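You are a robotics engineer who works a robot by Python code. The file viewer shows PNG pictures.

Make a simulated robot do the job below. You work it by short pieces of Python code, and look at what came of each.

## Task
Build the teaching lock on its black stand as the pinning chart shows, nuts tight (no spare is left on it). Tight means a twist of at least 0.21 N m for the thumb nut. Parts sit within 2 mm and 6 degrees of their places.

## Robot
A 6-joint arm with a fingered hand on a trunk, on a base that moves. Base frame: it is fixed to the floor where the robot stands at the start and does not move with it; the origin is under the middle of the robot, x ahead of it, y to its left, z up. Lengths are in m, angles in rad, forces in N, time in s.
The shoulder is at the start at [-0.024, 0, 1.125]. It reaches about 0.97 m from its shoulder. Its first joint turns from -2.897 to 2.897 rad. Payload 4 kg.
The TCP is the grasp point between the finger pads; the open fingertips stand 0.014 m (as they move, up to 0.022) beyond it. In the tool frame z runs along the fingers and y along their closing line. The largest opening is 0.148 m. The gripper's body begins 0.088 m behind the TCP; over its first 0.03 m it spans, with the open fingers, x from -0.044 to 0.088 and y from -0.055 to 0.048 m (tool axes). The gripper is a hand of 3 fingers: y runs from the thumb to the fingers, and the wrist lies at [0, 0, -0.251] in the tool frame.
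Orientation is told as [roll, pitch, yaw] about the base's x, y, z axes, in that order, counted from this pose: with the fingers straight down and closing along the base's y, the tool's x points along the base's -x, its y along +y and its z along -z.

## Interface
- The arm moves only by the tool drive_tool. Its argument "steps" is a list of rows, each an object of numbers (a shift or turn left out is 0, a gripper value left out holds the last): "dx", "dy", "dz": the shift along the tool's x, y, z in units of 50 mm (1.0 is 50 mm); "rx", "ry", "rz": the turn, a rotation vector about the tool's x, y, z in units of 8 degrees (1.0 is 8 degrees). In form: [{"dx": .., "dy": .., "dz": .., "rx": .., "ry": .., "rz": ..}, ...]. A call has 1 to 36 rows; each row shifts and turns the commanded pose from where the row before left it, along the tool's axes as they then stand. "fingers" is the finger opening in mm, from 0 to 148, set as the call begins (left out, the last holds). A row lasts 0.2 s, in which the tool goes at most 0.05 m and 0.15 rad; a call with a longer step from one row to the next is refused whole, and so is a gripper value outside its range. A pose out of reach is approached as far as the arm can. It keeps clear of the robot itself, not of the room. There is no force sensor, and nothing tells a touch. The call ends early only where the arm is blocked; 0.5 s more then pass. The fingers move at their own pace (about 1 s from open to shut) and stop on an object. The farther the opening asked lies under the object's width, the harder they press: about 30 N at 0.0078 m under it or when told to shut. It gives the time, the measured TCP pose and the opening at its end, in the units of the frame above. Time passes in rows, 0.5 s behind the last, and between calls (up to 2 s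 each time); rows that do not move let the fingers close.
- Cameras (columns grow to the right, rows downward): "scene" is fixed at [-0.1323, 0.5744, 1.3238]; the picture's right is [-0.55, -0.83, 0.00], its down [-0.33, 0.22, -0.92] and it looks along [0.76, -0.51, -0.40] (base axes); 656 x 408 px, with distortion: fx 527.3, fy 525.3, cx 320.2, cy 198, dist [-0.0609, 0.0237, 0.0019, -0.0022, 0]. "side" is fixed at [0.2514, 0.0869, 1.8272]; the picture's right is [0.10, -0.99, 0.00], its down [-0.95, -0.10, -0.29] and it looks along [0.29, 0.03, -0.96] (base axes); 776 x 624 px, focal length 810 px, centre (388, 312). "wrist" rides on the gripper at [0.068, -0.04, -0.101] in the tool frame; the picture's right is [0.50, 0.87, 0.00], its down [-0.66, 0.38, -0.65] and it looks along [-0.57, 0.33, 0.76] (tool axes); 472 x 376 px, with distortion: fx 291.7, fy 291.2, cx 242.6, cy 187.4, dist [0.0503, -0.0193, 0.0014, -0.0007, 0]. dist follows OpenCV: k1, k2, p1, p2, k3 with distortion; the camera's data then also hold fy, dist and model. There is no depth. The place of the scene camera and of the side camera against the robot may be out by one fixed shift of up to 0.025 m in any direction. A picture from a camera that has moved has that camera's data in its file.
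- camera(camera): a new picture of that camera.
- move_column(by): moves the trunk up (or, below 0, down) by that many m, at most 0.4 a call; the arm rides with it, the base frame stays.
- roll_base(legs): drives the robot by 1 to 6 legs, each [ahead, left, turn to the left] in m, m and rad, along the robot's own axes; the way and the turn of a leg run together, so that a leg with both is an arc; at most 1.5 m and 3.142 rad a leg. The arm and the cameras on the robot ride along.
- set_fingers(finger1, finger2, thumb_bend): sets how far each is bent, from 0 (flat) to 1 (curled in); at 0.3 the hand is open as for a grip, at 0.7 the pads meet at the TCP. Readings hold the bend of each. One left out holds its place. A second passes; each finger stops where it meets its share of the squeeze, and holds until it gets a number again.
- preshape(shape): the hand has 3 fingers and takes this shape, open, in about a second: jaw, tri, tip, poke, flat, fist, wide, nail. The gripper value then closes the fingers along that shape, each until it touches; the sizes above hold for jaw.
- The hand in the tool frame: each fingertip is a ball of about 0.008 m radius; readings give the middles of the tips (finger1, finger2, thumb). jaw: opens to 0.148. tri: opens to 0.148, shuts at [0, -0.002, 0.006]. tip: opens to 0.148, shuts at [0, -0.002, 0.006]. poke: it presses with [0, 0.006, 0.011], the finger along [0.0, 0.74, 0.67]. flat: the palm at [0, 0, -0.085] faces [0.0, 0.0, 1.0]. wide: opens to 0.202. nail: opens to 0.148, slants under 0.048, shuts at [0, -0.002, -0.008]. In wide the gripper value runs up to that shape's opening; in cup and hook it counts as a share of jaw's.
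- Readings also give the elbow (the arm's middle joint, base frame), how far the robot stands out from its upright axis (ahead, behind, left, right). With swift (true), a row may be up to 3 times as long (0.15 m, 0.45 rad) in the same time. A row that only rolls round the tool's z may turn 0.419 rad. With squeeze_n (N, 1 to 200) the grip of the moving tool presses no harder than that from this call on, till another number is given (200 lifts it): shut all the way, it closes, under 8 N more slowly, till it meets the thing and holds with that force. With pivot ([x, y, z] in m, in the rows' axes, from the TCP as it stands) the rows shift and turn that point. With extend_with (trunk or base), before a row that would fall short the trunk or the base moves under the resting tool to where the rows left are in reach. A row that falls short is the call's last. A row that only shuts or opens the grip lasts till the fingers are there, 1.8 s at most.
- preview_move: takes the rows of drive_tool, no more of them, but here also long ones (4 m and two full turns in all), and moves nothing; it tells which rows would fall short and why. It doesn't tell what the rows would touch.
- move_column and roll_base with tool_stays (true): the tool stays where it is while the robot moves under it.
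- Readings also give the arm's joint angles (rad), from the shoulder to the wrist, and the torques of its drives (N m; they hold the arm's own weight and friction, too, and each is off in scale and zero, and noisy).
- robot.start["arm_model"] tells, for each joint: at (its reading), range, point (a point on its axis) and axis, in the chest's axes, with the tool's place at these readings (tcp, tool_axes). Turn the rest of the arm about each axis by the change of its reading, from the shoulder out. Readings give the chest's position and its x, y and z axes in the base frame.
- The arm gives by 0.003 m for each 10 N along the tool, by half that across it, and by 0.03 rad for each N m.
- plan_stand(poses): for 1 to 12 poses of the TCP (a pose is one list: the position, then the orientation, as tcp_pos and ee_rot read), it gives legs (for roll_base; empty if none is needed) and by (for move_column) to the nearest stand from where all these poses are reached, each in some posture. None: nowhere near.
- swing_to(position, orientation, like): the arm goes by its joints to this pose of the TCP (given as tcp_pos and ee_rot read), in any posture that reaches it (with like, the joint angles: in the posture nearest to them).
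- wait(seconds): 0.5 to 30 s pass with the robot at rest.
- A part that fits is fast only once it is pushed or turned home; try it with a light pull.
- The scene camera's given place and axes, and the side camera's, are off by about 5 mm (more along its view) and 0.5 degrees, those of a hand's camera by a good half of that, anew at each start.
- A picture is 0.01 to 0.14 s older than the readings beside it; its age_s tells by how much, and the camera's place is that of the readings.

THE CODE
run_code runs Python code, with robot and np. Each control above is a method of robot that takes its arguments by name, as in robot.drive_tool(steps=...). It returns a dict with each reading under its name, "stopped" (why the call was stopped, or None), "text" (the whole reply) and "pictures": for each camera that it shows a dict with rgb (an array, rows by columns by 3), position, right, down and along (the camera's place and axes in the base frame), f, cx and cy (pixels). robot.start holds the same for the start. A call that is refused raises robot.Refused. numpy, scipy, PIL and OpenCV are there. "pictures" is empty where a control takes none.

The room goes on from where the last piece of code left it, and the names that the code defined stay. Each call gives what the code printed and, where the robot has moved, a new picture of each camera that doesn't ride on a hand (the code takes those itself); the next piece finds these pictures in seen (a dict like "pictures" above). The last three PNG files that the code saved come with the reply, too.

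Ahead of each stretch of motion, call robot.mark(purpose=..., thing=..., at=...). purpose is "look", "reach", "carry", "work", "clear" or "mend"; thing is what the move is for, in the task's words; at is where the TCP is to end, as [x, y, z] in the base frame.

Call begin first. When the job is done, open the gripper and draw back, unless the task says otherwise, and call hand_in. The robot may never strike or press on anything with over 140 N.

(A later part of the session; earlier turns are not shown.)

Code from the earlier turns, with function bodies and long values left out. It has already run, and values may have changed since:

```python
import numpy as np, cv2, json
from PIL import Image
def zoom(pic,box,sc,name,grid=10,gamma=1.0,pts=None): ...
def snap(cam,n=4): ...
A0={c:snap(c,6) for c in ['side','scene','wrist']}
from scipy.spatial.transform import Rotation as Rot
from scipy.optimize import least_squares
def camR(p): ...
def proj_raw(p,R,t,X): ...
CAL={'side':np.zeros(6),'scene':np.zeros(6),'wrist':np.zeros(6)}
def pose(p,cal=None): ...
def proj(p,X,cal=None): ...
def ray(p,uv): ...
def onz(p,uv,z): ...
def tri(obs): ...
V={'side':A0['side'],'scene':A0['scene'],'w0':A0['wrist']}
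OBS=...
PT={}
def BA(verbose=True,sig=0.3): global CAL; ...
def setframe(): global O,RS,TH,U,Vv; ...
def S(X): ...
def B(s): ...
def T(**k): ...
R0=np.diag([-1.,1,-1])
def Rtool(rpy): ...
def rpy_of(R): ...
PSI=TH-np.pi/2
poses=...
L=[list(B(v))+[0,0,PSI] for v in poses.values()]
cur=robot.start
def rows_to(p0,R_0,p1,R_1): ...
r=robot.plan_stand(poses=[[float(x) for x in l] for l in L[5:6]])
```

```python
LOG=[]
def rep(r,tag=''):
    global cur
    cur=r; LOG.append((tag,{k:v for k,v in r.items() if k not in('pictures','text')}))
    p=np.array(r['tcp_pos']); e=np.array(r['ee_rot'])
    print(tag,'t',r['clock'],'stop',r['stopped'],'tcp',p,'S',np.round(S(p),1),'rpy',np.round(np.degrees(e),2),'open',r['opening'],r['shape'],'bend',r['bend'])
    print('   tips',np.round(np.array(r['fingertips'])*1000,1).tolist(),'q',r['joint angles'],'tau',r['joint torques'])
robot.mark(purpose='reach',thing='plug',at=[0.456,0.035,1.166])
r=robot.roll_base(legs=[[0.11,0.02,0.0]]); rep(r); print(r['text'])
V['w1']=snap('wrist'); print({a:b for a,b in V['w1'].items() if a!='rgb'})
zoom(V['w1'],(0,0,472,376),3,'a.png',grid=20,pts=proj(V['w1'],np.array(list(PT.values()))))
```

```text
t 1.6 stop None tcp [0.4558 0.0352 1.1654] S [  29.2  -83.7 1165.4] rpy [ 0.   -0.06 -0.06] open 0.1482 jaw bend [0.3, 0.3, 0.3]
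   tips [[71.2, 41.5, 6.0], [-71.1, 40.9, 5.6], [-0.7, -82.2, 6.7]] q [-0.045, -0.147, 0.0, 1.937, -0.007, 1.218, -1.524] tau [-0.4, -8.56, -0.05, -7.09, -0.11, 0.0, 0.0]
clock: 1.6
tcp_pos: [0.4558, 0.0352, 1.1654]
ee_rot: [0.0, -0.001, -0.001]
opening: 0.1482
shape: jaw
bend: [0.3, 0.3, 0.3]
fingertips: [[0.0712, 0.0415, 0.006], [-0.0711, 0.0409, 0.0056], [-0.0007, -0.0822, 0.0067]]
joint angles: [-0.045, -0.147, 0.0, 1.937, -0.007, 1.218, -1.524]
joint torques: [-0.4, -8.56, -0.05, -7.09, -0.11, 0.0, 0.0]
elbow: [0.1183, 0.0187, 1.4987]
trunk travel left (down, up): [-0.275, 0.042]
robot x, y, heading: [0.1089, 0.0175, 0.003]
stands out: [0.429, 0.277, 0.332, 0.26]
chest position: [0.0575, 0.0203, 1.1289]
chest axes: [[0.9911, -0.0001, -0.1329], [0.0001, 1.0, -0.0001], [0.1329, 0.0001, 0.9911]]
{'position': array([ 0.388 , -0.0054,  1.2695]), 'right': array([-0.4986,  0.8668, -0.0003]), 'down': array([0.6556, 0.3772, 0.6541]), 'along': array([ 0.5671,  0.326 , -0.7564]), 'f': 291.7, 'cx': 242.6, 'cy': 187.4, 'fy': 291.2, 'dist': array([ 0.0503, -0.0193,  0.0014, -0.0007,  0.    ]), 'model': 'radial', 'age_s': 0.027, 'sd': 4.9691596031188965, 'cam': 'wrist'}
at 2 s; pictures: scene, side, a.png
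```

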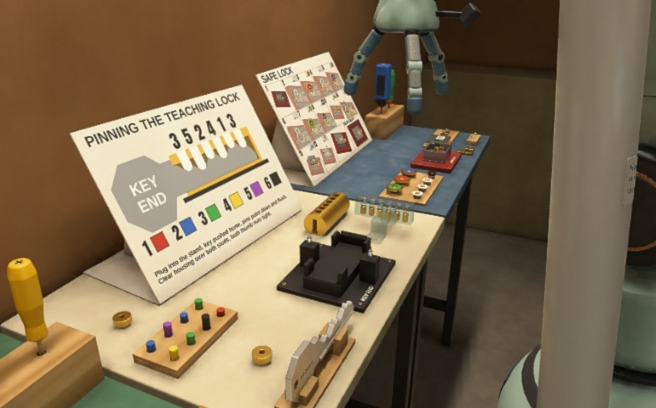

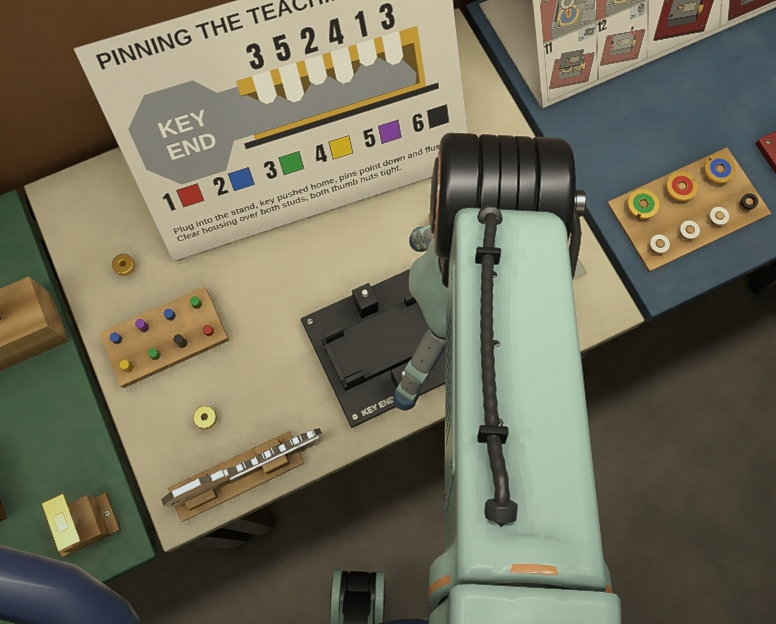

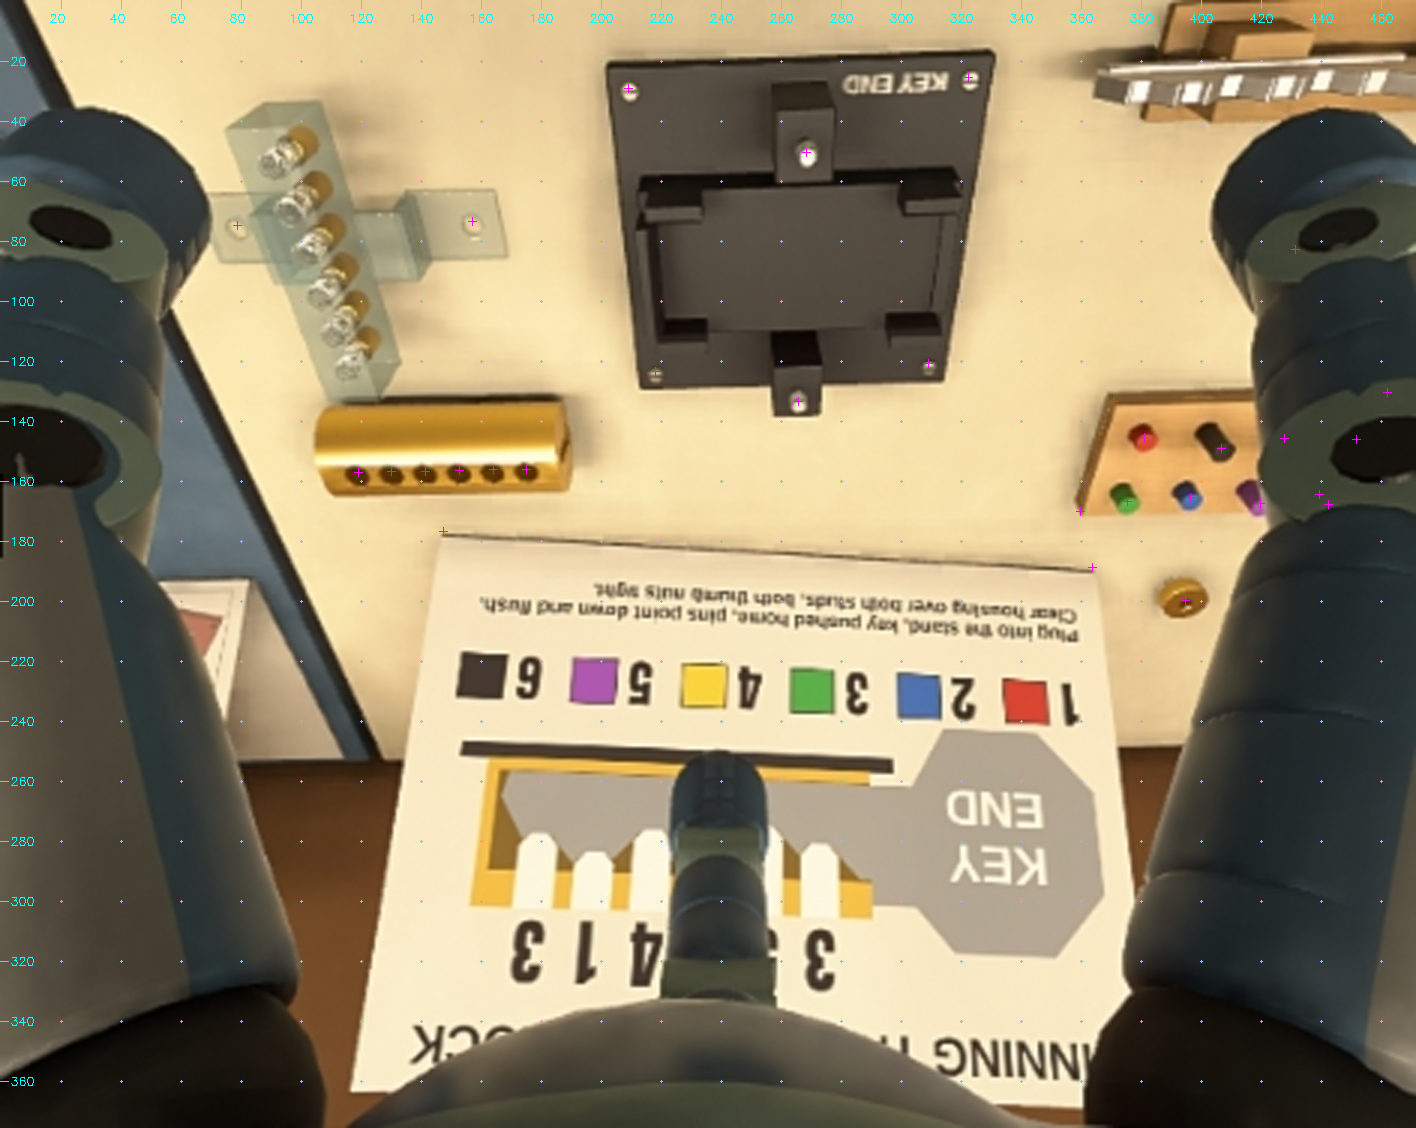

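```python
# wrist camera from the TCP reading and a fixed mount (the TCP reading is less noisy than the camera's own)
a_=np.radians(30); b_=np.arctan2(0.6545,0.756)
Mr=np.array([np.sin(a_),np.cos(a_),0]); Ma=np.array([-np.cos(a_)*np.sin(b_),np.sin(a_)*np.sin(b_),np.cos(b_)]); Md=np.cross(Ma,Mr)
MR=np.stack([Mr,Md,Ma],1); Mt=np.array([0.0684,-0.0395,-0.101]); print(MR.T)
def attach(p,r):
    p['tcp']=np.array(r['tcp_pos'],float); p['Rt']=Rtool(r['ee_rot']); p['tips']=np.array(r['fingertips'])
    p['rawpos']=np.array(p['position']); p['rawR']=camR(p)
    R=p['Rt']@MR; p['position']=p['tcp']+p['Rt']@Mt; p['right'],p['down'],p['along']=R.T
    print('cam raw-minus-model (tool mm)',np.round(p['Rt'].T@(p['rawpos']-p['position'])*1000,1),'rot mrad',np.round(Rot.from_matrix(R.T@p['rawR']).as_rotvec()*1000,1))
    return p
attach(V['w0'],robot.start); attach(V['w1'],cur)
def wsnap(name,n=5):
    V[name]=attach(snap('wrist',n),cur); return V[name]
CMD=[np.array(cur['tcp_pos'],float),Rtool([0,0,0])]
def Rz(psi,roll=0,pitch=0): return Rtool([roll,pitch,psi])
def plan(wps,v=0.22,w=0.7,blend=0.03,start=None,vend=None,acc=0.5):
    """smooth path through waypoints [(pos,R)], returns a list of poses, one for each row"""
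    p0,Ra=start or CMD
    P=[np.array(p0,float)]+[np.array(a,float) for a,b in wps]; Rs=[Ra]+[b for a,b in wps]
    # unwrapped rotation vectors relative to the start
    seg=[]
    for i in range(len(P)-1):
        rv=Rot.from_matrix(Rs[i].T@Rs[i+1]).as_rotvec()
        seg.append((np.linalg.norm(P[i+1]-P[i]),np.linalg.norm(rv),rv))
    Ls=np.array([max(a,b*v/w,1e-6) for a,b,c in seg]); cum=np.r_[0,np.cumsum(Ls)]
    def at(s):
        i=min(np.searchsorted(cum,s,side='right')-1,len(Ls)-1); f=(s-cum[i])/Ls[i]
        return P[i]+(P[i+1]-P[i])*f, Rs[i]@Rot.from_rotvec(seg[i][2]*f).as_matrix()
    def atb(s):
        p,R=at(s)
        for i in range(1,len(P)-1):
            b=min(blend if np.isscalar(blend) else blend[i-1],Ls[i-1]/2,Ls[i]/2)
            if b>0 and abs(s-cum[i])<b:
                t=(s-cum[i]+b)/(2*b); A=at(cum[i]-b)[0]; C=at(cum[i]+b)[0]
                p=(1-t)**2*A+2*t*(1-t)*P[i]+t*t*C
        return p,R
    Lt=cum[-1]; ss=np.linspace(0,Lt,400); sm=(ss[1:]+ss[:-1])/2
    vv=np.minimum(v,np.minimum(np.sqrt(2*acc*sm),np.sqrt(2*acc*(Lt-sm))))
    if vend is not None:   # (distance before the end, speed)
        vv=np.minimum(vv,np.sqrt(vend[1]**2+2*acc*np.maximum(0,Lt-sm-vend[0])))
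    tt=np.r_[0,np.cumsum(np.diff(ss)/vv)]; n=max(1,int(np.ceil(tt[-1]/0.2)))
    return [atb(min(s,Lt)) for s in np.interp(np.arange(1,n+1)/n*tt[-1],tt,ss)]
def torows(poses,start=None):
    p,R=start or CMD; rows=[]
    for q,Q in poses: rows.append(rows_to(p,R,q,Q)); p,R=q,Q
    return rows
def run(poses,tag='',**k):
    global CMD
    rows=torows(poses)
    assert len(rows)<=36,len(rows)
    r=robot.drive_tool(steps=rows,**k); CMD=[poses[-1][0].copy(),poses[-1][1].copy()]
    rep(r,tag)
    e=(np.array(r['tcp_pos'])-CMD[0])@RS*1000; er=Rot.from_matrix(Rtool(r['ee_rot'])@CMD[1].T).as_rotvec()@RS*1000
    print('   rows',len(rows),'meas-cmd S mm',np.round(e,1),'mrad',np.round(er,1))
    if r['stopped']: print(r['text'])
    return r
def go(wps,tag='',fingers=None,squeeze_n=None,**k):
    kw={}
    if fingers is not None: kw['fingers']=float(fingers)
    if squeeze_n is not None: kw['squeeze_n']=float(squeeze_n)
    return run(plan(wps,**k),tag,**kw)
def mark(purpose,thing,s): robot.mark(purpose=purpose,thing=thing,at=[round(float(x),4) for x in B(s)])
tgt=(189.5,116.5,925)
ps=plan([(B((189.5,116.5,965)),Rz(PSI)),(B(tgt),Rz(PSI))])
print(len(ps)); print(robot.preview_move(steps=torows(ps))['text']); print(B(tgt)+Rz(PSI)@np.array([0,-0.0822,0.0067]))
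mark('reach','plug',(189.5,116.5,860))
r=run(ps,'hover plug',fingers=88)
wsnap('w2')
zoom(V['w2'],(0,0,472,376),3,'a.png',grid=20,pts=proj(V['w2'],np.array(list(PT.values()))))
```

```text
[[ 0.5     0.866   0.    ]
 [-0.6547  0.378  -0.6545]
 [-0.5668  0.3273  0.756 ]]
cam raw-minus-model (tool mm) [ 2.  -1.6 -0.6] rot mrad [ 0.8  0.5 -0.1]
cam raw-minus-model (tool mm) [-0.7 -1.2 -3.2] rot mrad [ 1.4 -0.2  0.6]
11
every row is in reach
fingertips at the last pose, as now bent (base frame): [[0.708, 0.085, 0.92], [0.783, -0.036, 0.92], [0.641, -0.04, 0.92]]
[ 0.6403 -0.0395  0.9183]
hover plug t 4.1 stop None tcp [0.7106 0.0046 0.9257] S [188.8 117.3 925.7] rpy [ -0.23   0.   -58.5 ] open 0.0882 jaw bend [0.46, 0.46, 0.46]
   tips [[45.0, 26.2, 6.5], [-44.8, 26.0, 6.1], [0.4, -52.4, 6.5]] q [0.026, 0.752, 0.0, 1.262, 0.002, 0.997, -0.578] tau [-0.22, -23.29, -0.21, -6.42, -0.01, -0.06, -0.01]
   rows 11 meas-cmd S mm [-0.7  0.8  0.7] mrad [-4.   0.  -1.6]
cam raw-minus-model (tool mm) [-1.6 -2.5 -0.4] rot mrad [ 0.2  0.8 -1.9]
Traceback (most recent call last):
  File "code11", line 70, in <module>
    zoom(V['w2'],(0,0,472,376),3,'a.png',grid=20,pts=proj(V['w2'],np.array(list(PT.values()))))
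    ~~~~^^^^^^^^^^^^^^^^^^^^^^^^^^^^^^^^^^^^^^^^^^^^^^^^^^^^^^^^^^^^^^^^^^^^^^^^^^^^^^^^^^^^^^^
  File "code2", line 20, in zoom
    cv2.drawMarker(im,(int((p[0]-x0+0.5)*sc),int((p[1]-y0+0.5)*sc)),(255,0,255),cv2.MARKER_CROSS,9,1)
    ~~~~~~~~~~~~~~^^^^^^^^^^^^^^^^^^^^^^^^^^^^^^^^^^^^^^^^^^^^^^^^^^^^^^^^^^^^^^^^^^^^^^^^^^^^^^^^^^^
cv2.error: OpenCV(4.12.0) :-1: error: (-5:Bad argument) in function 'drawMarker'
> Overload resolution failed:
>  - Can't parse 'position'. Sequence item with index 0 has a wrong type
>  - Can't parse 'position'. Sequence item with index 0 has a wrong type
at 4 s; pictures: scene, side
```

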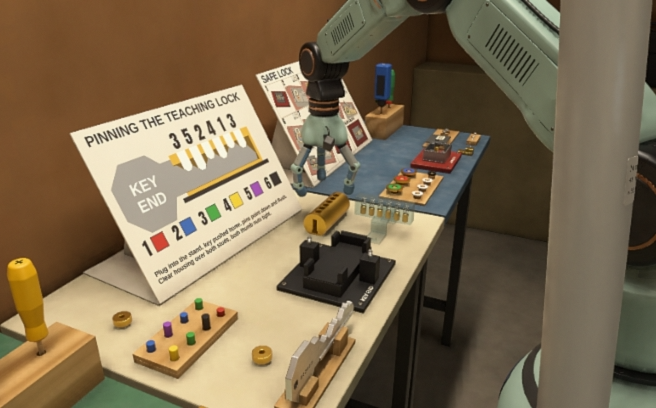

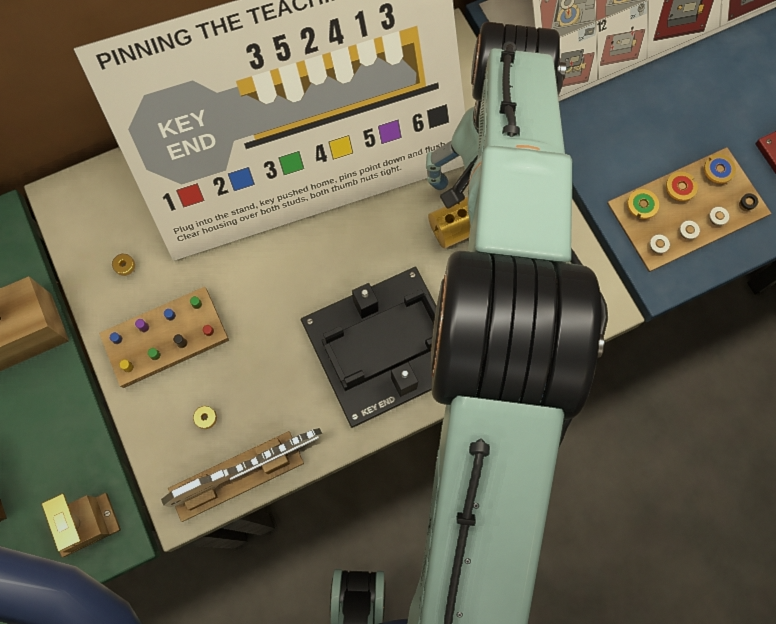

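```python
_zoom=zoom
def zoom(pic,box,sc,name,grid=10,gamma=1.0,pts=None,lines=None):
    if pts is not None: pts=[p for p in np.atleast_2d(pts) if np.all(np.abs(p)<2000)]
    im=_zoom(pic,box,sc,None,grid,gamma,pts)
    x0,y0=max(int(box[0]),0),max(int(box[1]),0)
    if lines is not None:
        for L_ in lines:
            q=proj(pic,np.array([B(s) for s in L_]))
            if np.abs(q).max()>3000: continue
            q=np.round((q-[x0,y0]+0.5)*sc*16).astype(np.int32)
            cv2.polylines(im,[q],False,(255,0,255),1,cv2.LINE_AA,4)
    if name: Image.fromarray(im).save(name)
    return im
zoom(V['w2'],(0,0,472,376),3,'a.png',grid=20,pts=proj(V['w2'],np.array(list(PT.values()))))
zoom(V['w1'],(60,10,340,180),5,'b.png',grid=10)
zoom(V['w1'],(340,110,440,220),8,'c.png',grid=10)
```

```text
at 4 s; pictures: a.png, b.png, c.png
```

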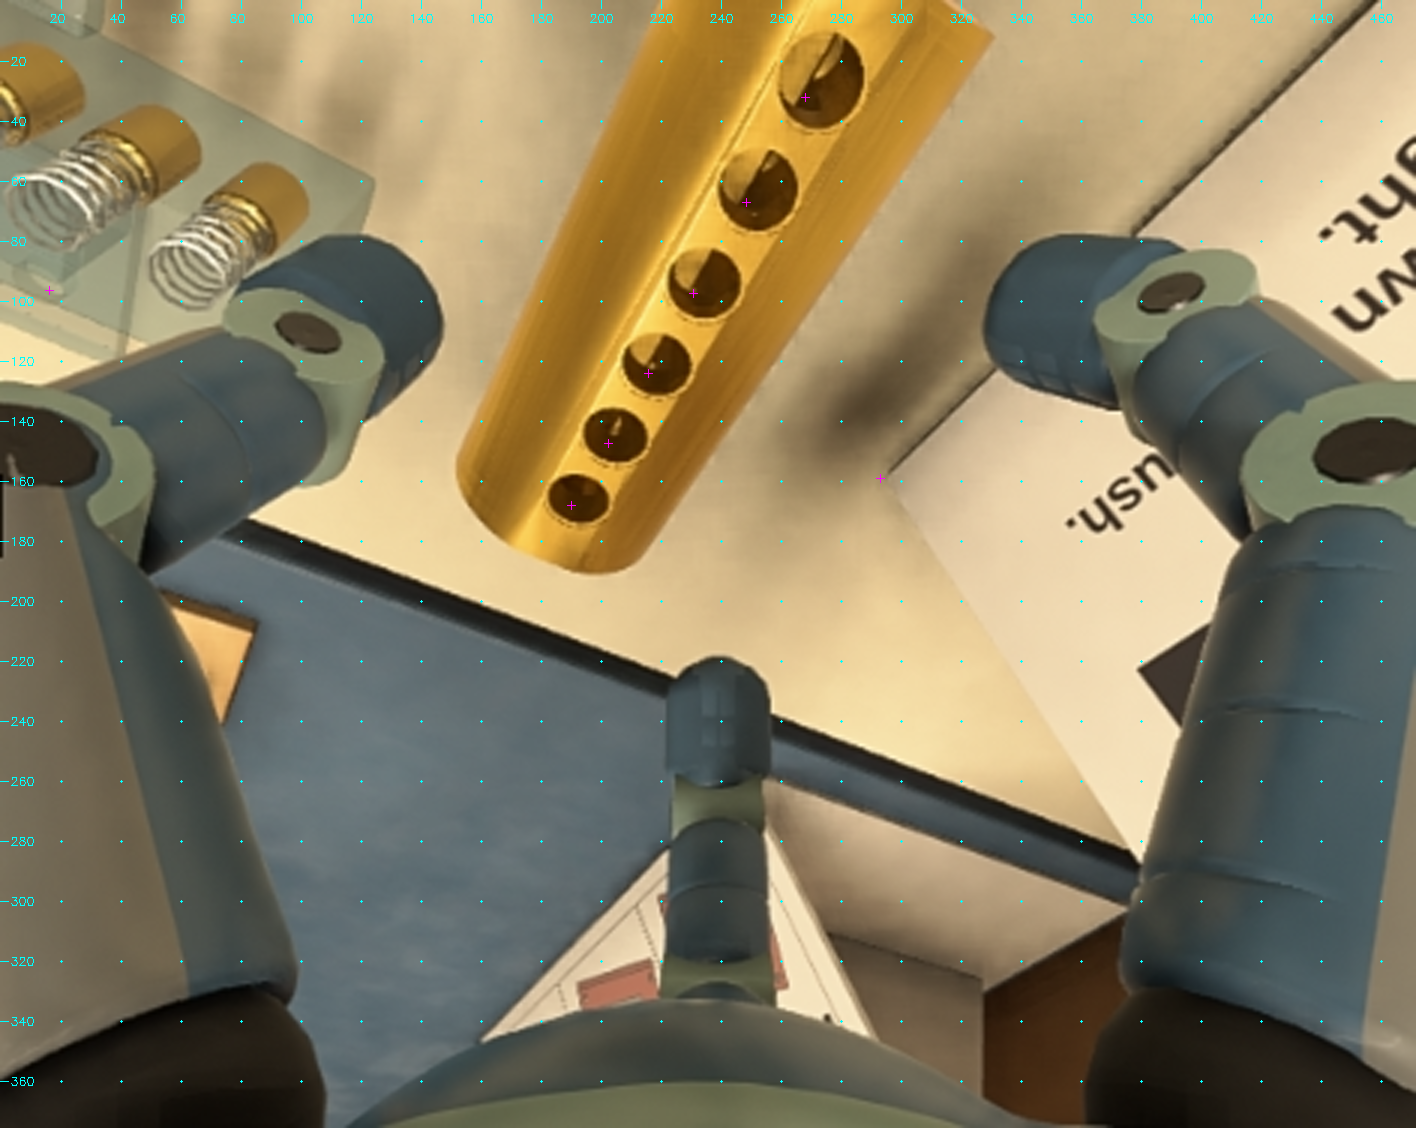

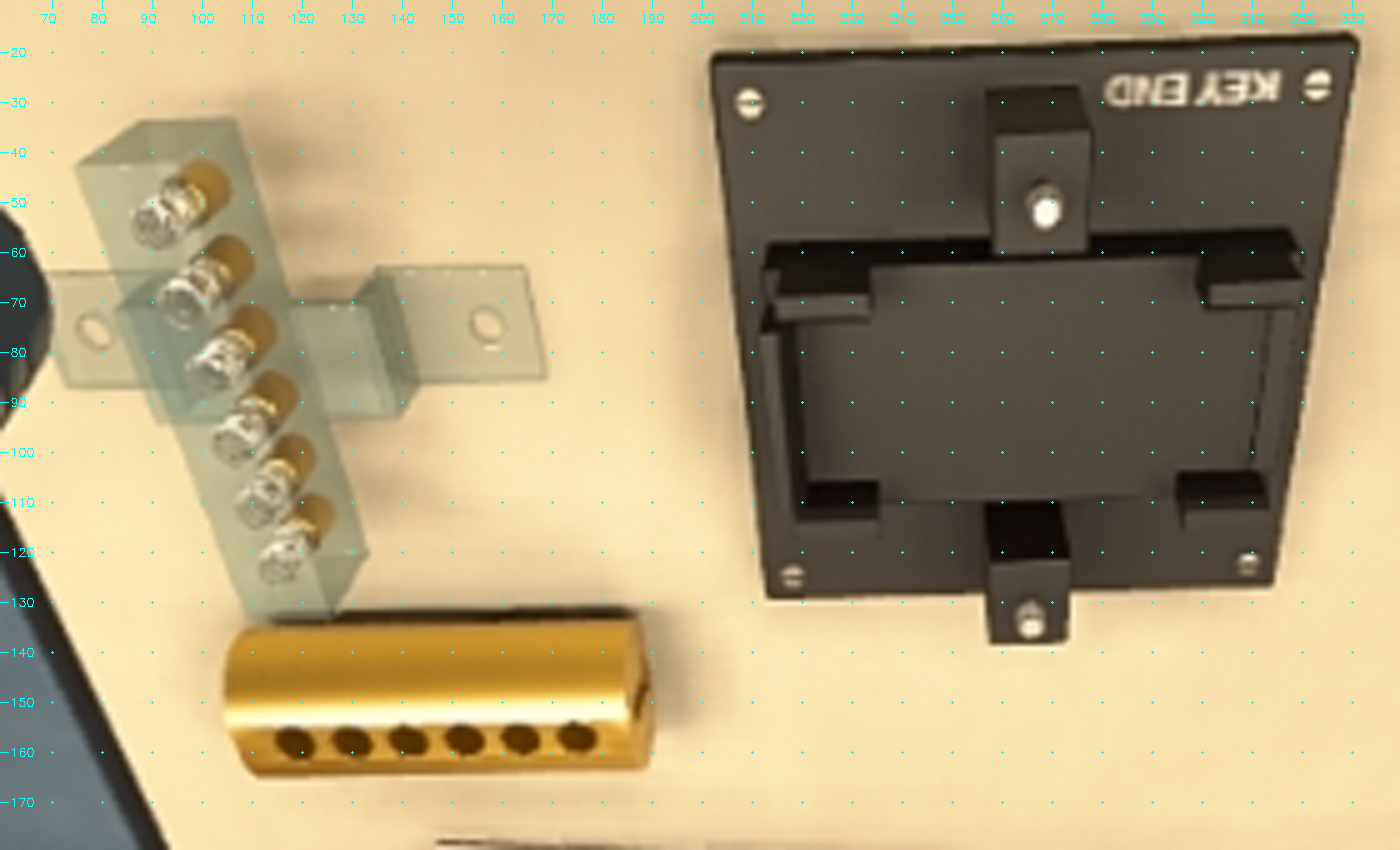

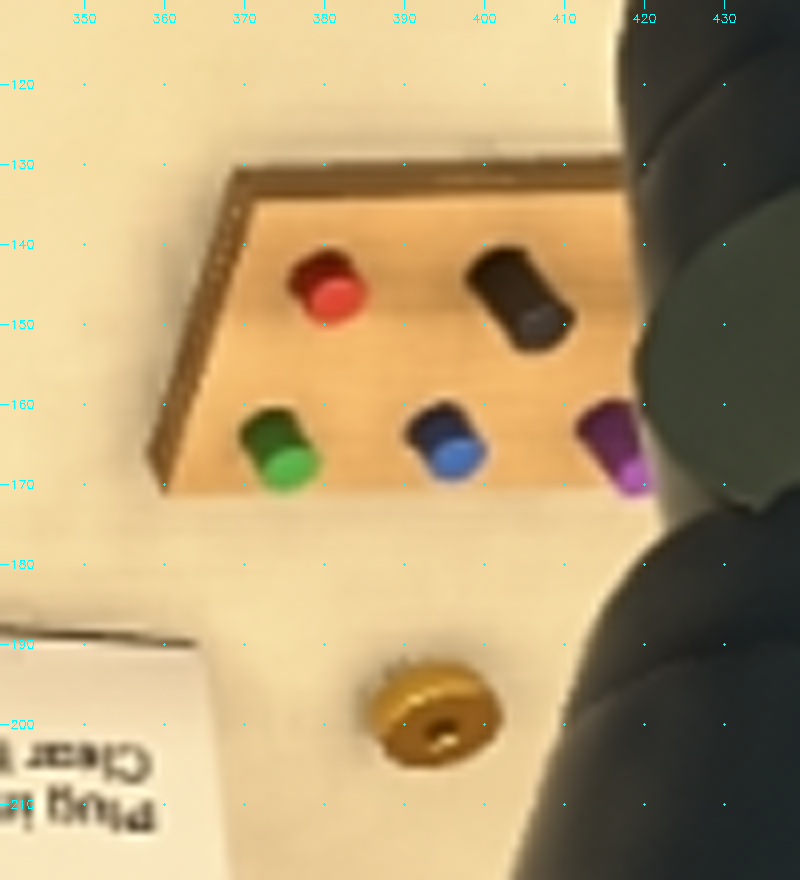

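```python
def add(view,d):
    for n,uv in d.items(): OBS.setdefault(n,{})[view]=uv
add('w2',dict(h1=(273.5,26.2),h2=(252.5,62.8),h3=(234.2,94.2),h4=(218.5,121.2),h5=(204.5,144.5),h6=(192.5,165.5),chartR=(294.2,159.2)))
add('w1',dict(sNR=(209.3,29.9),sNL=(323.1,26.3),sFR=(218.1,124.7),sFL=(309.1,122.1),studN=(268.7,52.1),studF=(265.7,134.7),h1=(174.9,156.9),h2=(163.5,157.1),h3=(152.3,157.5),h4=(140.9,157.7),h5=(129.7,157.9),h6=(118.5,158.1),hoL=(157.1,74.5),hoR=(78.5,75.5),chartR=(146.9,177.7),red=(381.4,146.9),black=(407.3,150.4),greenA=(375.6,168.0),blueB=(396.6,166.8),nutF=(394.9,201.1),chartL=(364.1,190.1),trNR=(371.3,134.8),trFR=(360.3,171.3)))
del OBS['chartL']['side']
GROUPS=[['sFL','sFR','sNL','sNR'],['trNL','trNR','trFL','trFR'],['h1','h2','h3','h4','h5','h6'],['chartL','chartR'],['nutF','nutN'],['studF','studN']]
SP,SR=0.0005,0.0015
def BA(verbose=1,sig=0.3):
    global CAL
    names=[n for n in OBS if len(OBS[n])>=2]; X0=[]
    for n in names:
        X0.append(PT[n] if n in PT else tri([(V[v],np.array(uv)) for v,uv in OBS[n].items()]))
    views=[v for v in V if any(v in OBS[n] for n in names)]
    wv=[v for v in views if V[v]['cam']=='wrist']
    x0=np.concatenate([CAL['side'],CAL['scene'],CAL['wrist']]+[V[v].get('d',np.zeros(6)) for v in wv]+[np.ravel(X0)])
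    k=18+6*len(wv); ix={n:i for i,n in enumerate(names)}
    vi={v:([ix[n] for n in names if v in OBS[n]],np.array([OBS[n][v] for n in names if v in OBS[n]])) for v in views}
    def f(x):
        cal={'side':x[:6],'scene':x[6:12],'wrist':x[12:18]}; X=x[k:].reshape(-1,3); r=[]
        for i,v in enumerate(wv):
            d=x[18+6*i:24+6*i]; V[v]['d']=d.copy()
            lever=V[v]['position']-V[v]['tcp']
            r+=[(d[:3]-np.cross(d[3:],lever))/SP,d[3:]/SR]
        for v in views:
            e=((proj(V[v],X[vi[v][0]],cal)-vi[v][1])/sig).ravel()
            r.append(np.sign(e)*np.sqrt(2*2.25*(np.sqrt(1+e*e/2.25)-1)))
        r+= [x[:3]/0.015,x[3:6]/0.009,x[6:9]/0.015,x[9:12]/0.009,x[12:15]/0.003,x[15:18]/0.005]
        for grp in GROUPS:
            g=[ix[g] for g in grp if g in ix]
            if len(g)>1: z=X[g,2]; r.append((z-z.mean())/0.0002)
        for fn in EXTRA: r.append(np.atleast_1d(fn(X,ix,cal)))
        return np.concatenate(r)
    s=least_squares(f,x0,x_scale=0.001); x=s.x; f(x)
    CAL={'side':x[:6],'scene':x[6:12],'wrist':x[12:18]}
    for i,n in enumerate(names): PT[n]=x[k+3*i:k+3+3*i]
    C=np.linalg.inv(s.jac.T@s.jac); sd=np.sqrt(np.diag(C))
    setframe()
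    if verbose:
        print('cost',s.cost,{a:np.round(b*1000,1) for a,b in CAL.items()},'sd wrist',np.round(sd[12:18]*1000,1))
        for v in wv:
            d=V[v]['d']; e=proj(V[v],np.array([PT[n] for n in names if v in OBS[n]]))-vi[v][1]
            print(v,'tcp corr',np.round((d[:3]-np.cross(d[3:],V[v]['position']-V[v]['tcp']))@RS*1000,1),np.round(d[3:]@RS*1000,1),'rms',np.round(np.sqrt((e**2).mean()),2),'max',np.round(np.abs(e).max(),1))
    if verbose>1:
        for n in names: print(n,np.round(S(PT[n]),1),np.round(sd[k+3*ix[n]:k+3+3*ix[n]]*1000,1),{v:np.round(proj(V[v],PT[n])[0]-uv,1).tolist() for v,uv in OBS[n].items() if np.abs(proj(V[v],PT[n])[0]-uv).max()>0.6})
EXTRA=[]
BA(2)
print('tcp',S(cur['tcp_pos']))
zoom(V['w2'],(0,0,472,376),3,'a.png',grid=20,pts=proj(V['w2'],np.array(list(PT.values()))+0).tolist()+proj(V['w2'],V['w2']['tcp']+V['w2']['tips']@V['w2']['Rt'].T).tolist())
```

```text
frame [0.5122 0.1053 0.    ] [31.678  31.5853]
cost 23.509823502298996 {'side': array([ 1.3, -2.5, -7.5,  3.6, 11.6, -3.5]), 'scene': array([ 2.6, -4.7, 13.5,  2.3,  2.8,  0.3]), 'wrist': array([ 0.1,  1. ,  1.2,  0.8,  4. , -1.6])} sd wrist [1.6 2.2 2.3 2.4 2.7 2.9]
w0 tcp corr [-0.3 -0.3 -0. ] [ 0.2  0.9 -0.9] rms 0.13 max 0.5
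w1 tcp corr [ 0.2  0.3 -0.1] [ 0.3 -0.8 -0.4] rms 0.12 max 0.4
w2 tcp corr [ 0.  -0.   0.1] [-0.2  0.6  1.6] rms 0.26 max 0.7
sFL [-72.8  67.5 844.9] [1.7 1.9 3.2] {}
sFR [ 72.9  67.8 844.9] [1.5 1.6 3.2] {}
sNL [-73.  -67.6 844.9] [1.5 1.7 3.2] {}
sNR [ 72.9 -67.7 844.9] [1.2 1.4 3.2] {}
studF [ -0.2  55.6 900.2] [1.5 1.7 3.2] {}
studN [ -0.4 -55.5 900.4] [1.3 1.5 3.2] {}
blueA [-300.3  149.1  860.4] [2.4 2.7 3.3] {}
purple [-264.6  149.1  867.5] [2.3 2.6 3.3] {}
blueB [-228.8  149.1  860.3] [2.2 2.5 3.3] {}
greenA [-192.8  149.   862.9] [2.1 2.4 3.3] {}
yellow [-300.5  109.2  865.6] [2.3 2.7 3.3] {}
greenB [-264.8  109.2  862.6] [2.2 2.5 3.3] {}
black [-229.1  109.4  869.8] [2.1 2.4 3.3] {}
red [-193.   109.2  858. ] [2.  2.3 3.3] {}
nutF [-259.2  242.6  848.4] [2.5 2.8 3.3] {}
nutN [-238.9   11.3  848.4] [2.  2.3 3.3] {}
h1 [142.9 105.4 879.1] [1.4 1.5 3.1] {}
h2 [161.  105.4 879.1] [1.4 1.5 3.1] {}
h3 [179.1 105.4 879.1] [1.4 1.4 3.1] {}
h4 [197.1 105.4 879.1] [1.4 1.4 3.1] {}
h5 [214.9 105.2 879.2] [1.4 1.4 3.1] {}
h6 [232.8 105.3 879.1] [1.4 1.4 3.1] {}
hoL [155.  -10.5 837.7] [1.5 1.3 3.7] {}
hoR [267.6 -10.4 837.1] [1.6 1.2 3.7] {}
chartL [-199.7  223.1  836.4] [2.3 2.6 3.3] {}
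chartR [217.3 180.4 836.4] [1.8 1.6 3.3] {'w2': [0.6, -0.7]}
trNL [-317.9   91.5  848.1] [2.3 2.7 3.3] {}
trNR [-175.1   91.8  848. ] [2.  2.2 3.3] {}
trFL [-318.2  166.7  848.1] [2.5 2.8 3.3] {}
trFR [-175.1  166.9  848.1] [2.1 2.4 3.3] {}
tcp [189.7494 116.0937 925.7   ]
at 4 s; pictures: a.png
```

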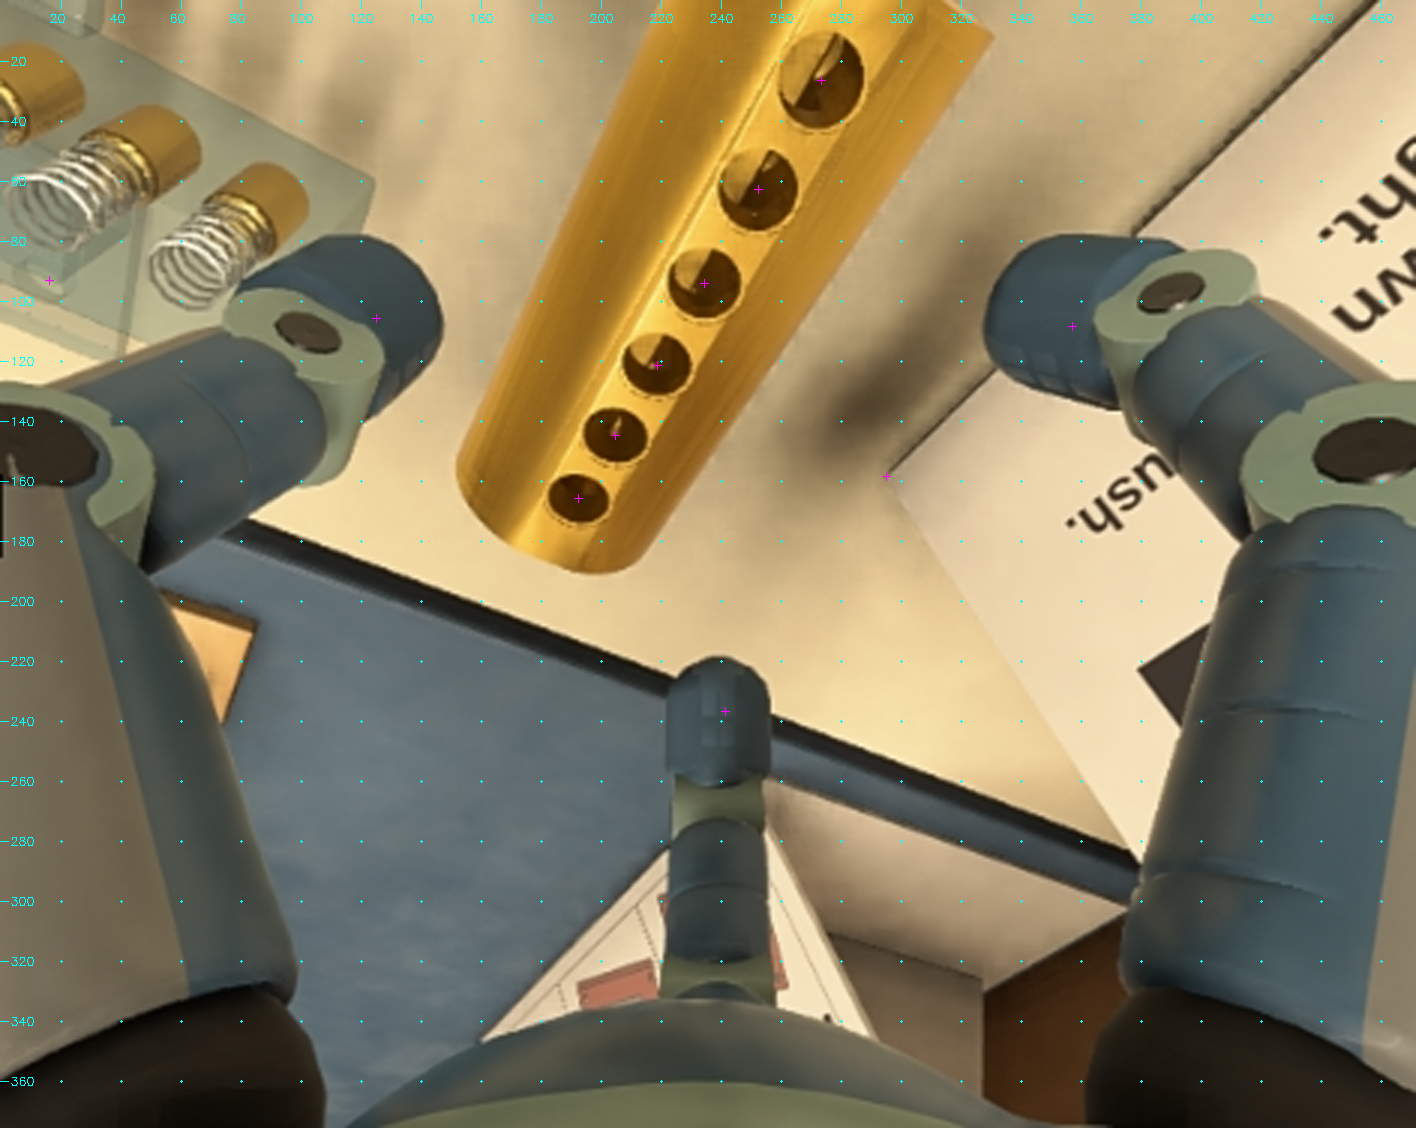

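```python
from scipy.ndimage import map_coordinates, gaussian_filter
def samp(img,pts): return map_coordinates(img,[pts[...,1],pts[...,0]],order=1,mode='nearest')
def radial_edges(pic,c,angs,r0,r1,chan=None):
    rgb=pic['rgb'].astype(float); g=rgb[...,0] if chan is None else chan(rgb)
    out=[]
    for a in np.radians(angs):
        rr=np.arange(r0,r1,0.1); pts=np.array(c)+rr[:,None]*np.array([np.cos(a),np.sin(a)])
        s=gaussian_filter(samp(g,pts),5); d=np.gradient(s); i=np.argmax(d); out.append(pts[i])
    return np.array(out)
TE={}
TE[('w2',0)]=radial_edges(V['w2'],(354,105),np.arange(130,271,10),18,34)
TE[('w2',2)]=radial_edges(V['w2'],(122,104),np.arange(-90,51,10),18,34)
TE[('w2',1)]=radial_edges(V['w2'],(239,235),np.arange(-160,-19,10),11,22)
TE[('w1',0)]=radial_edges(V['w1'],(438,68),np.arange(170,281,10),24,42)
TE[('w1',2)]=radial_edges(V['w1'],(36,68),np.arange(-100,11,10),24,42)
TE[('w1',1)]=radial_edges(V['w1'],(239,265),np.arange(-170,-9,10),10,20)
ims=[]
for (v,i),e in TE.items():
    c=e.mean(0); x0=int(np.clip(c[0]-45,0,472-90)); y0=int(np.clip(c[1]-35,0,376-90))
    ims.append(zoom(V[v],(x0,y0,x0+90,y0+90),5,None,pts=e,gamma=0.6))
Image.fromarray(np.vstack([np.hstack(ims[:3]),np.hstack(ims[3:])])).save('a.png')
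sc2=snap('scene',3)
zoom(sc2,(280,120,380,240),10,'b.png',pts=proj(sc2,V['w2']['tcp']+V['w2']['tips']@V['w2']['Rt'].T))
zoom(A0['scene'],(390,0,530,140),8,'c.png',gamma=0.7,pts=proj(sc2,V['w0']['tcp']+V['w0']['tips']@V['w0']['Rt'].T))
```

```text
at 4 s; pictures: a.png, b.png, c.png
```

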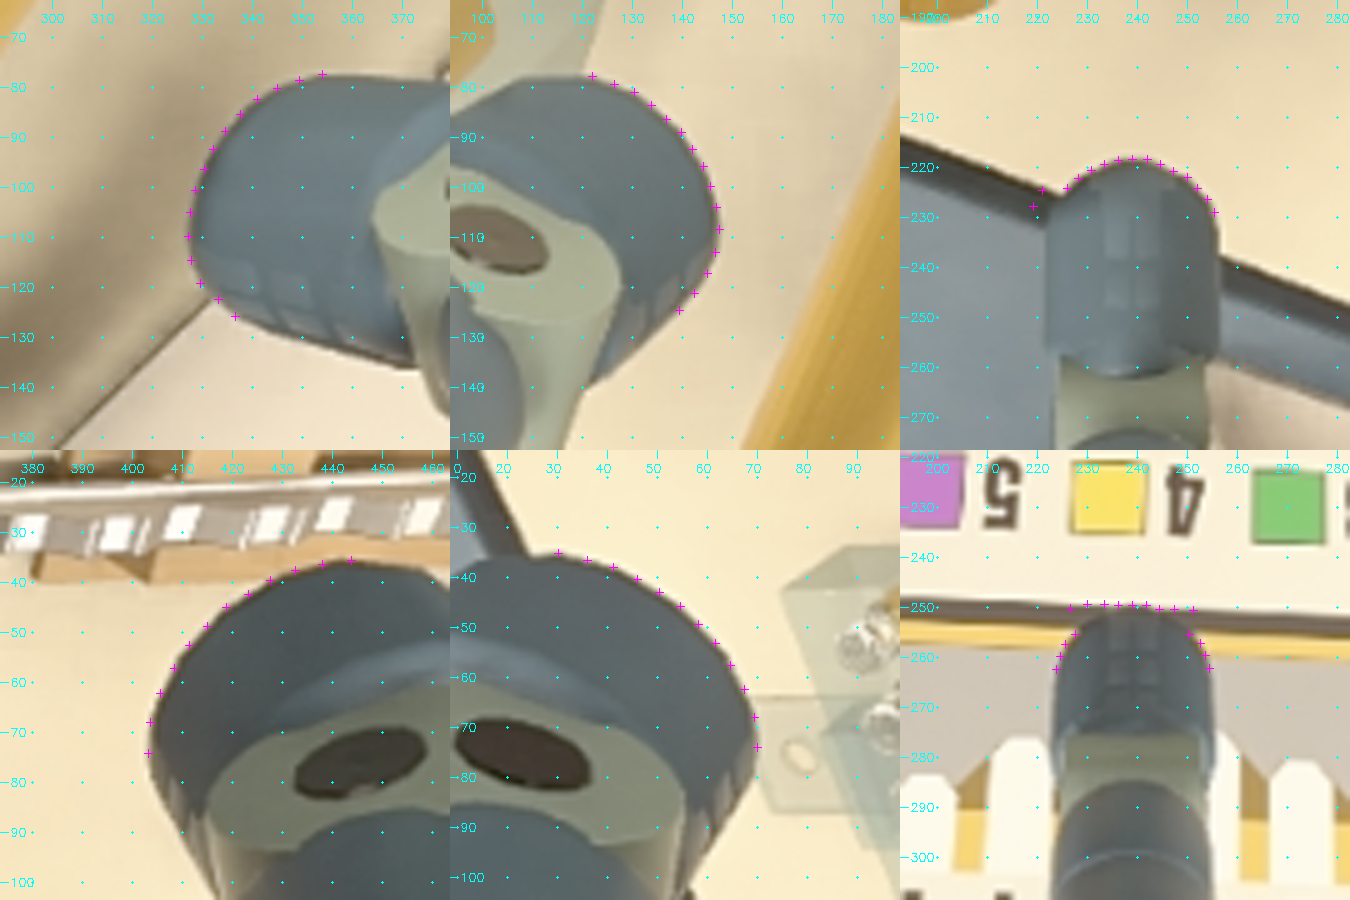

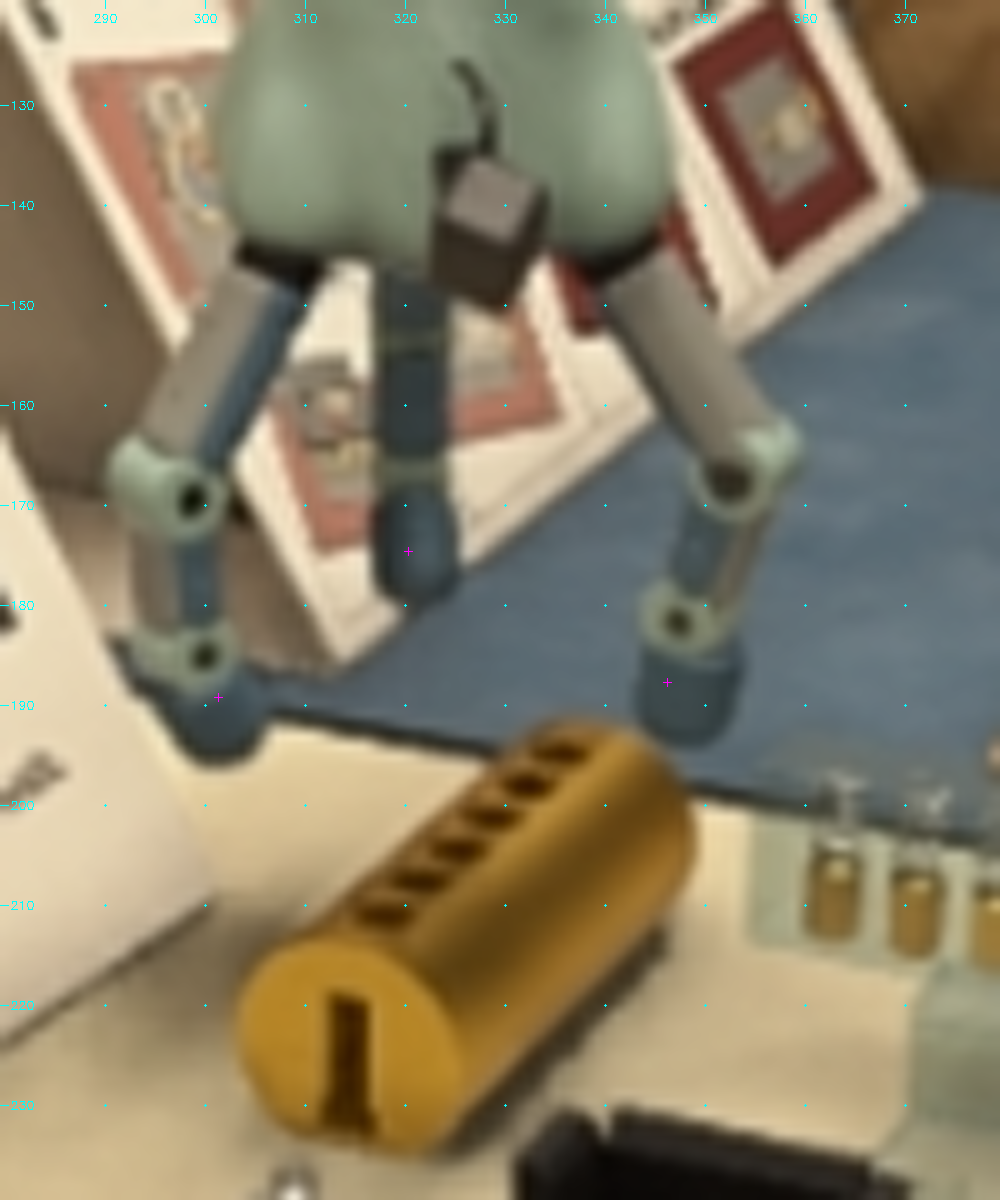

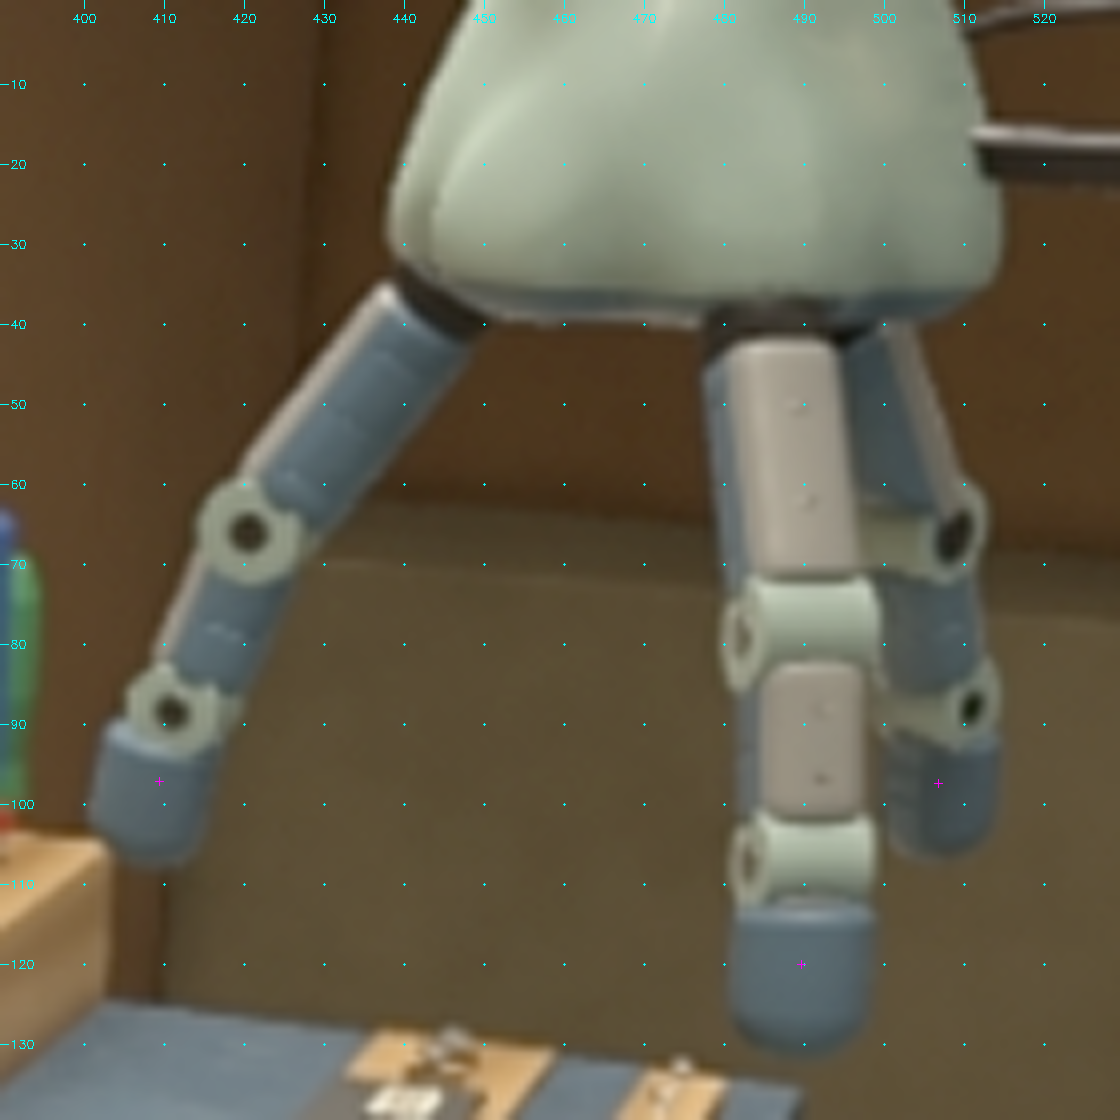

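```python
TE[('w2',1)]=TE[('w2',1)][2:]; TE[('w1',1)]=TE[('w1',1)][[0,1,2,12,13,14,15]]
# rounded-box tip: core half sizes (radial a, tangential b, axial c) + radius rho
def tip_res(cal,par,pic,tipc,e,Rt=None):
    R,t=pose(pic,cal)
    K=np.array([[pic['f'],0,pic['cx']],[0,pic.get('fy',pic['f']),pic['cy']],[0,0,1]])
    n=cv2.undistortPoints(e.reshape(-1,1,2),K,np.array(pic['dist'],float)).reshape(-1,2)
    d=np.c_[n,np.ones(len(n))]@R.T; d/=np.linalg.norm(d,axis=1,keepdims=True)
    q=t+d*((tipc-t)@d.T)[:,None]-tipc
    return q
for (v,i),e in TE.items():
    p=dict(V[v]); p.pop('d',None)
    q=tip_res(CAL,None,p,p['tcp']+p['Rt']@p['tips'][i],e)@p['Rt']
    rad=p['tips'][i]*[1,1,0]; rad/=np.linalg.norm(rad); tan=np.cross([0,0,1],rad)
    print(v,i); print(np.round(np.c_[q@rad,q@tan,q[:,2],np.linalg.norm(q,axis=1)].T*1000,1))
def cyl_lines(u0,u1,v,z,R,pic,flat=None):
    a=np.linspace(0,2*np.pi,49); L=[]
    for u in (u0,u1): L.append(np.c_[np.full(49,u),v+R*np.cos(a),np.maximum(z+R*np.sin(a),flat or 0)])
    c=S(pose(pic)[1]); d=np.array([c[1]-v,c[2]-z]); D=np.linalg.norm(d); b=np.arctan2(d[1],d[0]); g=np.arccos(R/D)
    for s in (-1,1): L.append(np.array([[u,v+R*np.cos(b+s*g),z+R*np.sin(b+s*g)] for u in np.linspace(u0,u1,8)]))
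    return L
def box(u0,u1,v0,v1,z0,z1):
    L=[[(u0,v0,z),(u1,v0,z),(u1,v1,z),(u0,v1,z),(u0,v0,z)] for z in (z0,z1)]
    return L+[[(u,v,z0),(u,v,z1)] for u in (u0,u1) for v in (v0,v1)]
pl=lambda p:cyl_lines(127,249,105.4,855.6,24,p,835.6)
zoom(V['w2'],(130,0,350,210),5,'a.png',grid=20,lines=pl(V['w2']))
a=zoom(V['side'],(420,170,540,260),6,None,lines=pl(V['side']));b=zoom(V['scene'],(295,185,355,245),9,None,lines=pl(V['scene']));c=zoom(V['w1'],(95,120,200,174),10,None,lines=pl(V['w1']))
def tile(ims,name,W=1500):
    x=y=h=0; pos=[]
    for im in ims:
        if x+im.shape[1]>W and x>0: x=0;y+=h;h=0
        pos.append((x,y)); x+=im.shape[1]; h=max(h,im.shape[0])
    out=np.zeros((y+h,max(p[0]+im.shape[1] for p,im in zip(pos,ims)),3),np.uint8)
    for (x,y),im in zip(pos,ims): out[y:y+im.shape[0],x:x+im.shape[1]]=im
    Image.fromarray(out).save(name)
tile([a,b,c],'b.png')
```

```text
w2 0
[[ -9.2  -9.9 -10.7 -10.6 -10.1  -9.3  -8.3  -7.1  -6.   -4.7  -3.3  -1.8  -0.2   1.4   3. ]
 [  2.6   1.1  -0.5  -2.2  -3.8  -5.2  -6.4  -7.5  -8.5  -9.3  -9.9 -10.3 -10.5 -10.4 -10.1]
 [ -1.3  -0.4   0.6   1.6   2.5   3.3   3.9   4.4   4.8   5.1   5.3   5.4   5.3   5.1   4.7]
 [  9.7  10.   10.7  11.   11.1  11.1  11.2  11.3  11.4  11.6  11.7  11.8  11.8  11.6  11.5]]
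w2 2
[[ 4.4  2.9  1.5  0.1 -1.2 -2.5 -3.7 -4.9 -5.8 -6.9 -7.7 -8.1 -8.2 -7.9 -7.4]
 [ 8.4  8.4  8.5  8.2  7.8  7.3  6.6  5.9  4.8  3.7  2.4  0.9 -0.6 -2.2 -3.7]
 [ 3.7  4.   4.2  4.3  4.2  4.2  3.9  3.6  3.1  2.5  1.8  0.9 -0.  -1.  -2. ]
 [10.2  9.8  9.6  9.2  8.9  8.8  8.5  8.4  8.2  8.2  8.3  8.2  8.2  8.3  8.5]]
w2 1
[[-5.1 -5.8 -6.3 -6.7 -7.  -7.1 -7.  -6.6 -6.1 -5.7 -4.9 -4.1 -3.1]
 [ 8.7  7.5  6.1  4.6  3.   1.4 -0.3 -1.8 -3.3 -4.8 -6.  -7.1 -7.9]
 [ 4.9  5.8  6.5  7.   7.4  7.5  7.5  7.1  6.6  6.   5.1  4.2  3. ]
 [11.2 11.1 10.9 10.7 10.7 10.4 10.3  9.9  9.6  9.6  9.3  9.2  9. ]]
w1 0
[[-11.3 -10.6  -9.5  -8.2  -7.   -5.7  -4.4  -3.   -1.7  -0.3   1.1   2.5]
 [ -2.4  -4.3  -5.8  -7.   -8.   -8.8  -9.4  -9.8 -10.1 -10.2 -10.   -9.7]
 [  4.7   5.5   6.    6.3   6.5   6.4   6.4   6.1   5.8   5.3   4.7   4. ]
 [ 12.5  12.7  12.6  12.5  12.4  12.3  12.2  11.9  11.7  11.5  11.1  10.7]]
w1 2
[[ 4.4  3.   1.7  0.4 -0.9 -2.2 -3.3 -4.6 -5.7 -6.9 -8.  -8.8]
 [ 8.6  8.8  8.9  8.6  8.3  7.9  7.3  6.5  5.5  4.3  2.9  1.1]
 [ 2.7  3.4  4.   4.4  4.7  5.   5.1  5.1  5.   4.7  4.2  3.5]
 [10.1  9.9  9.9  9.7  9.6  9.6  9.5  9.4  9.4  9.4  9.5  9.5]]
w1 1
[[-2.6 -3.5 -4.4 -6.8 -4.9 -4.2 -3.4]
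 [10.9 10.4  9.7 -6.5 -6.  -7.3 -8. ]
 [ 2.7  4.   5.2  8.6  6.3  5.4  4.2]
 [11.5 11.6 11.9 12.8 10.  10.   9.7]]
at 4 s; pictures: a.png, b.png
```

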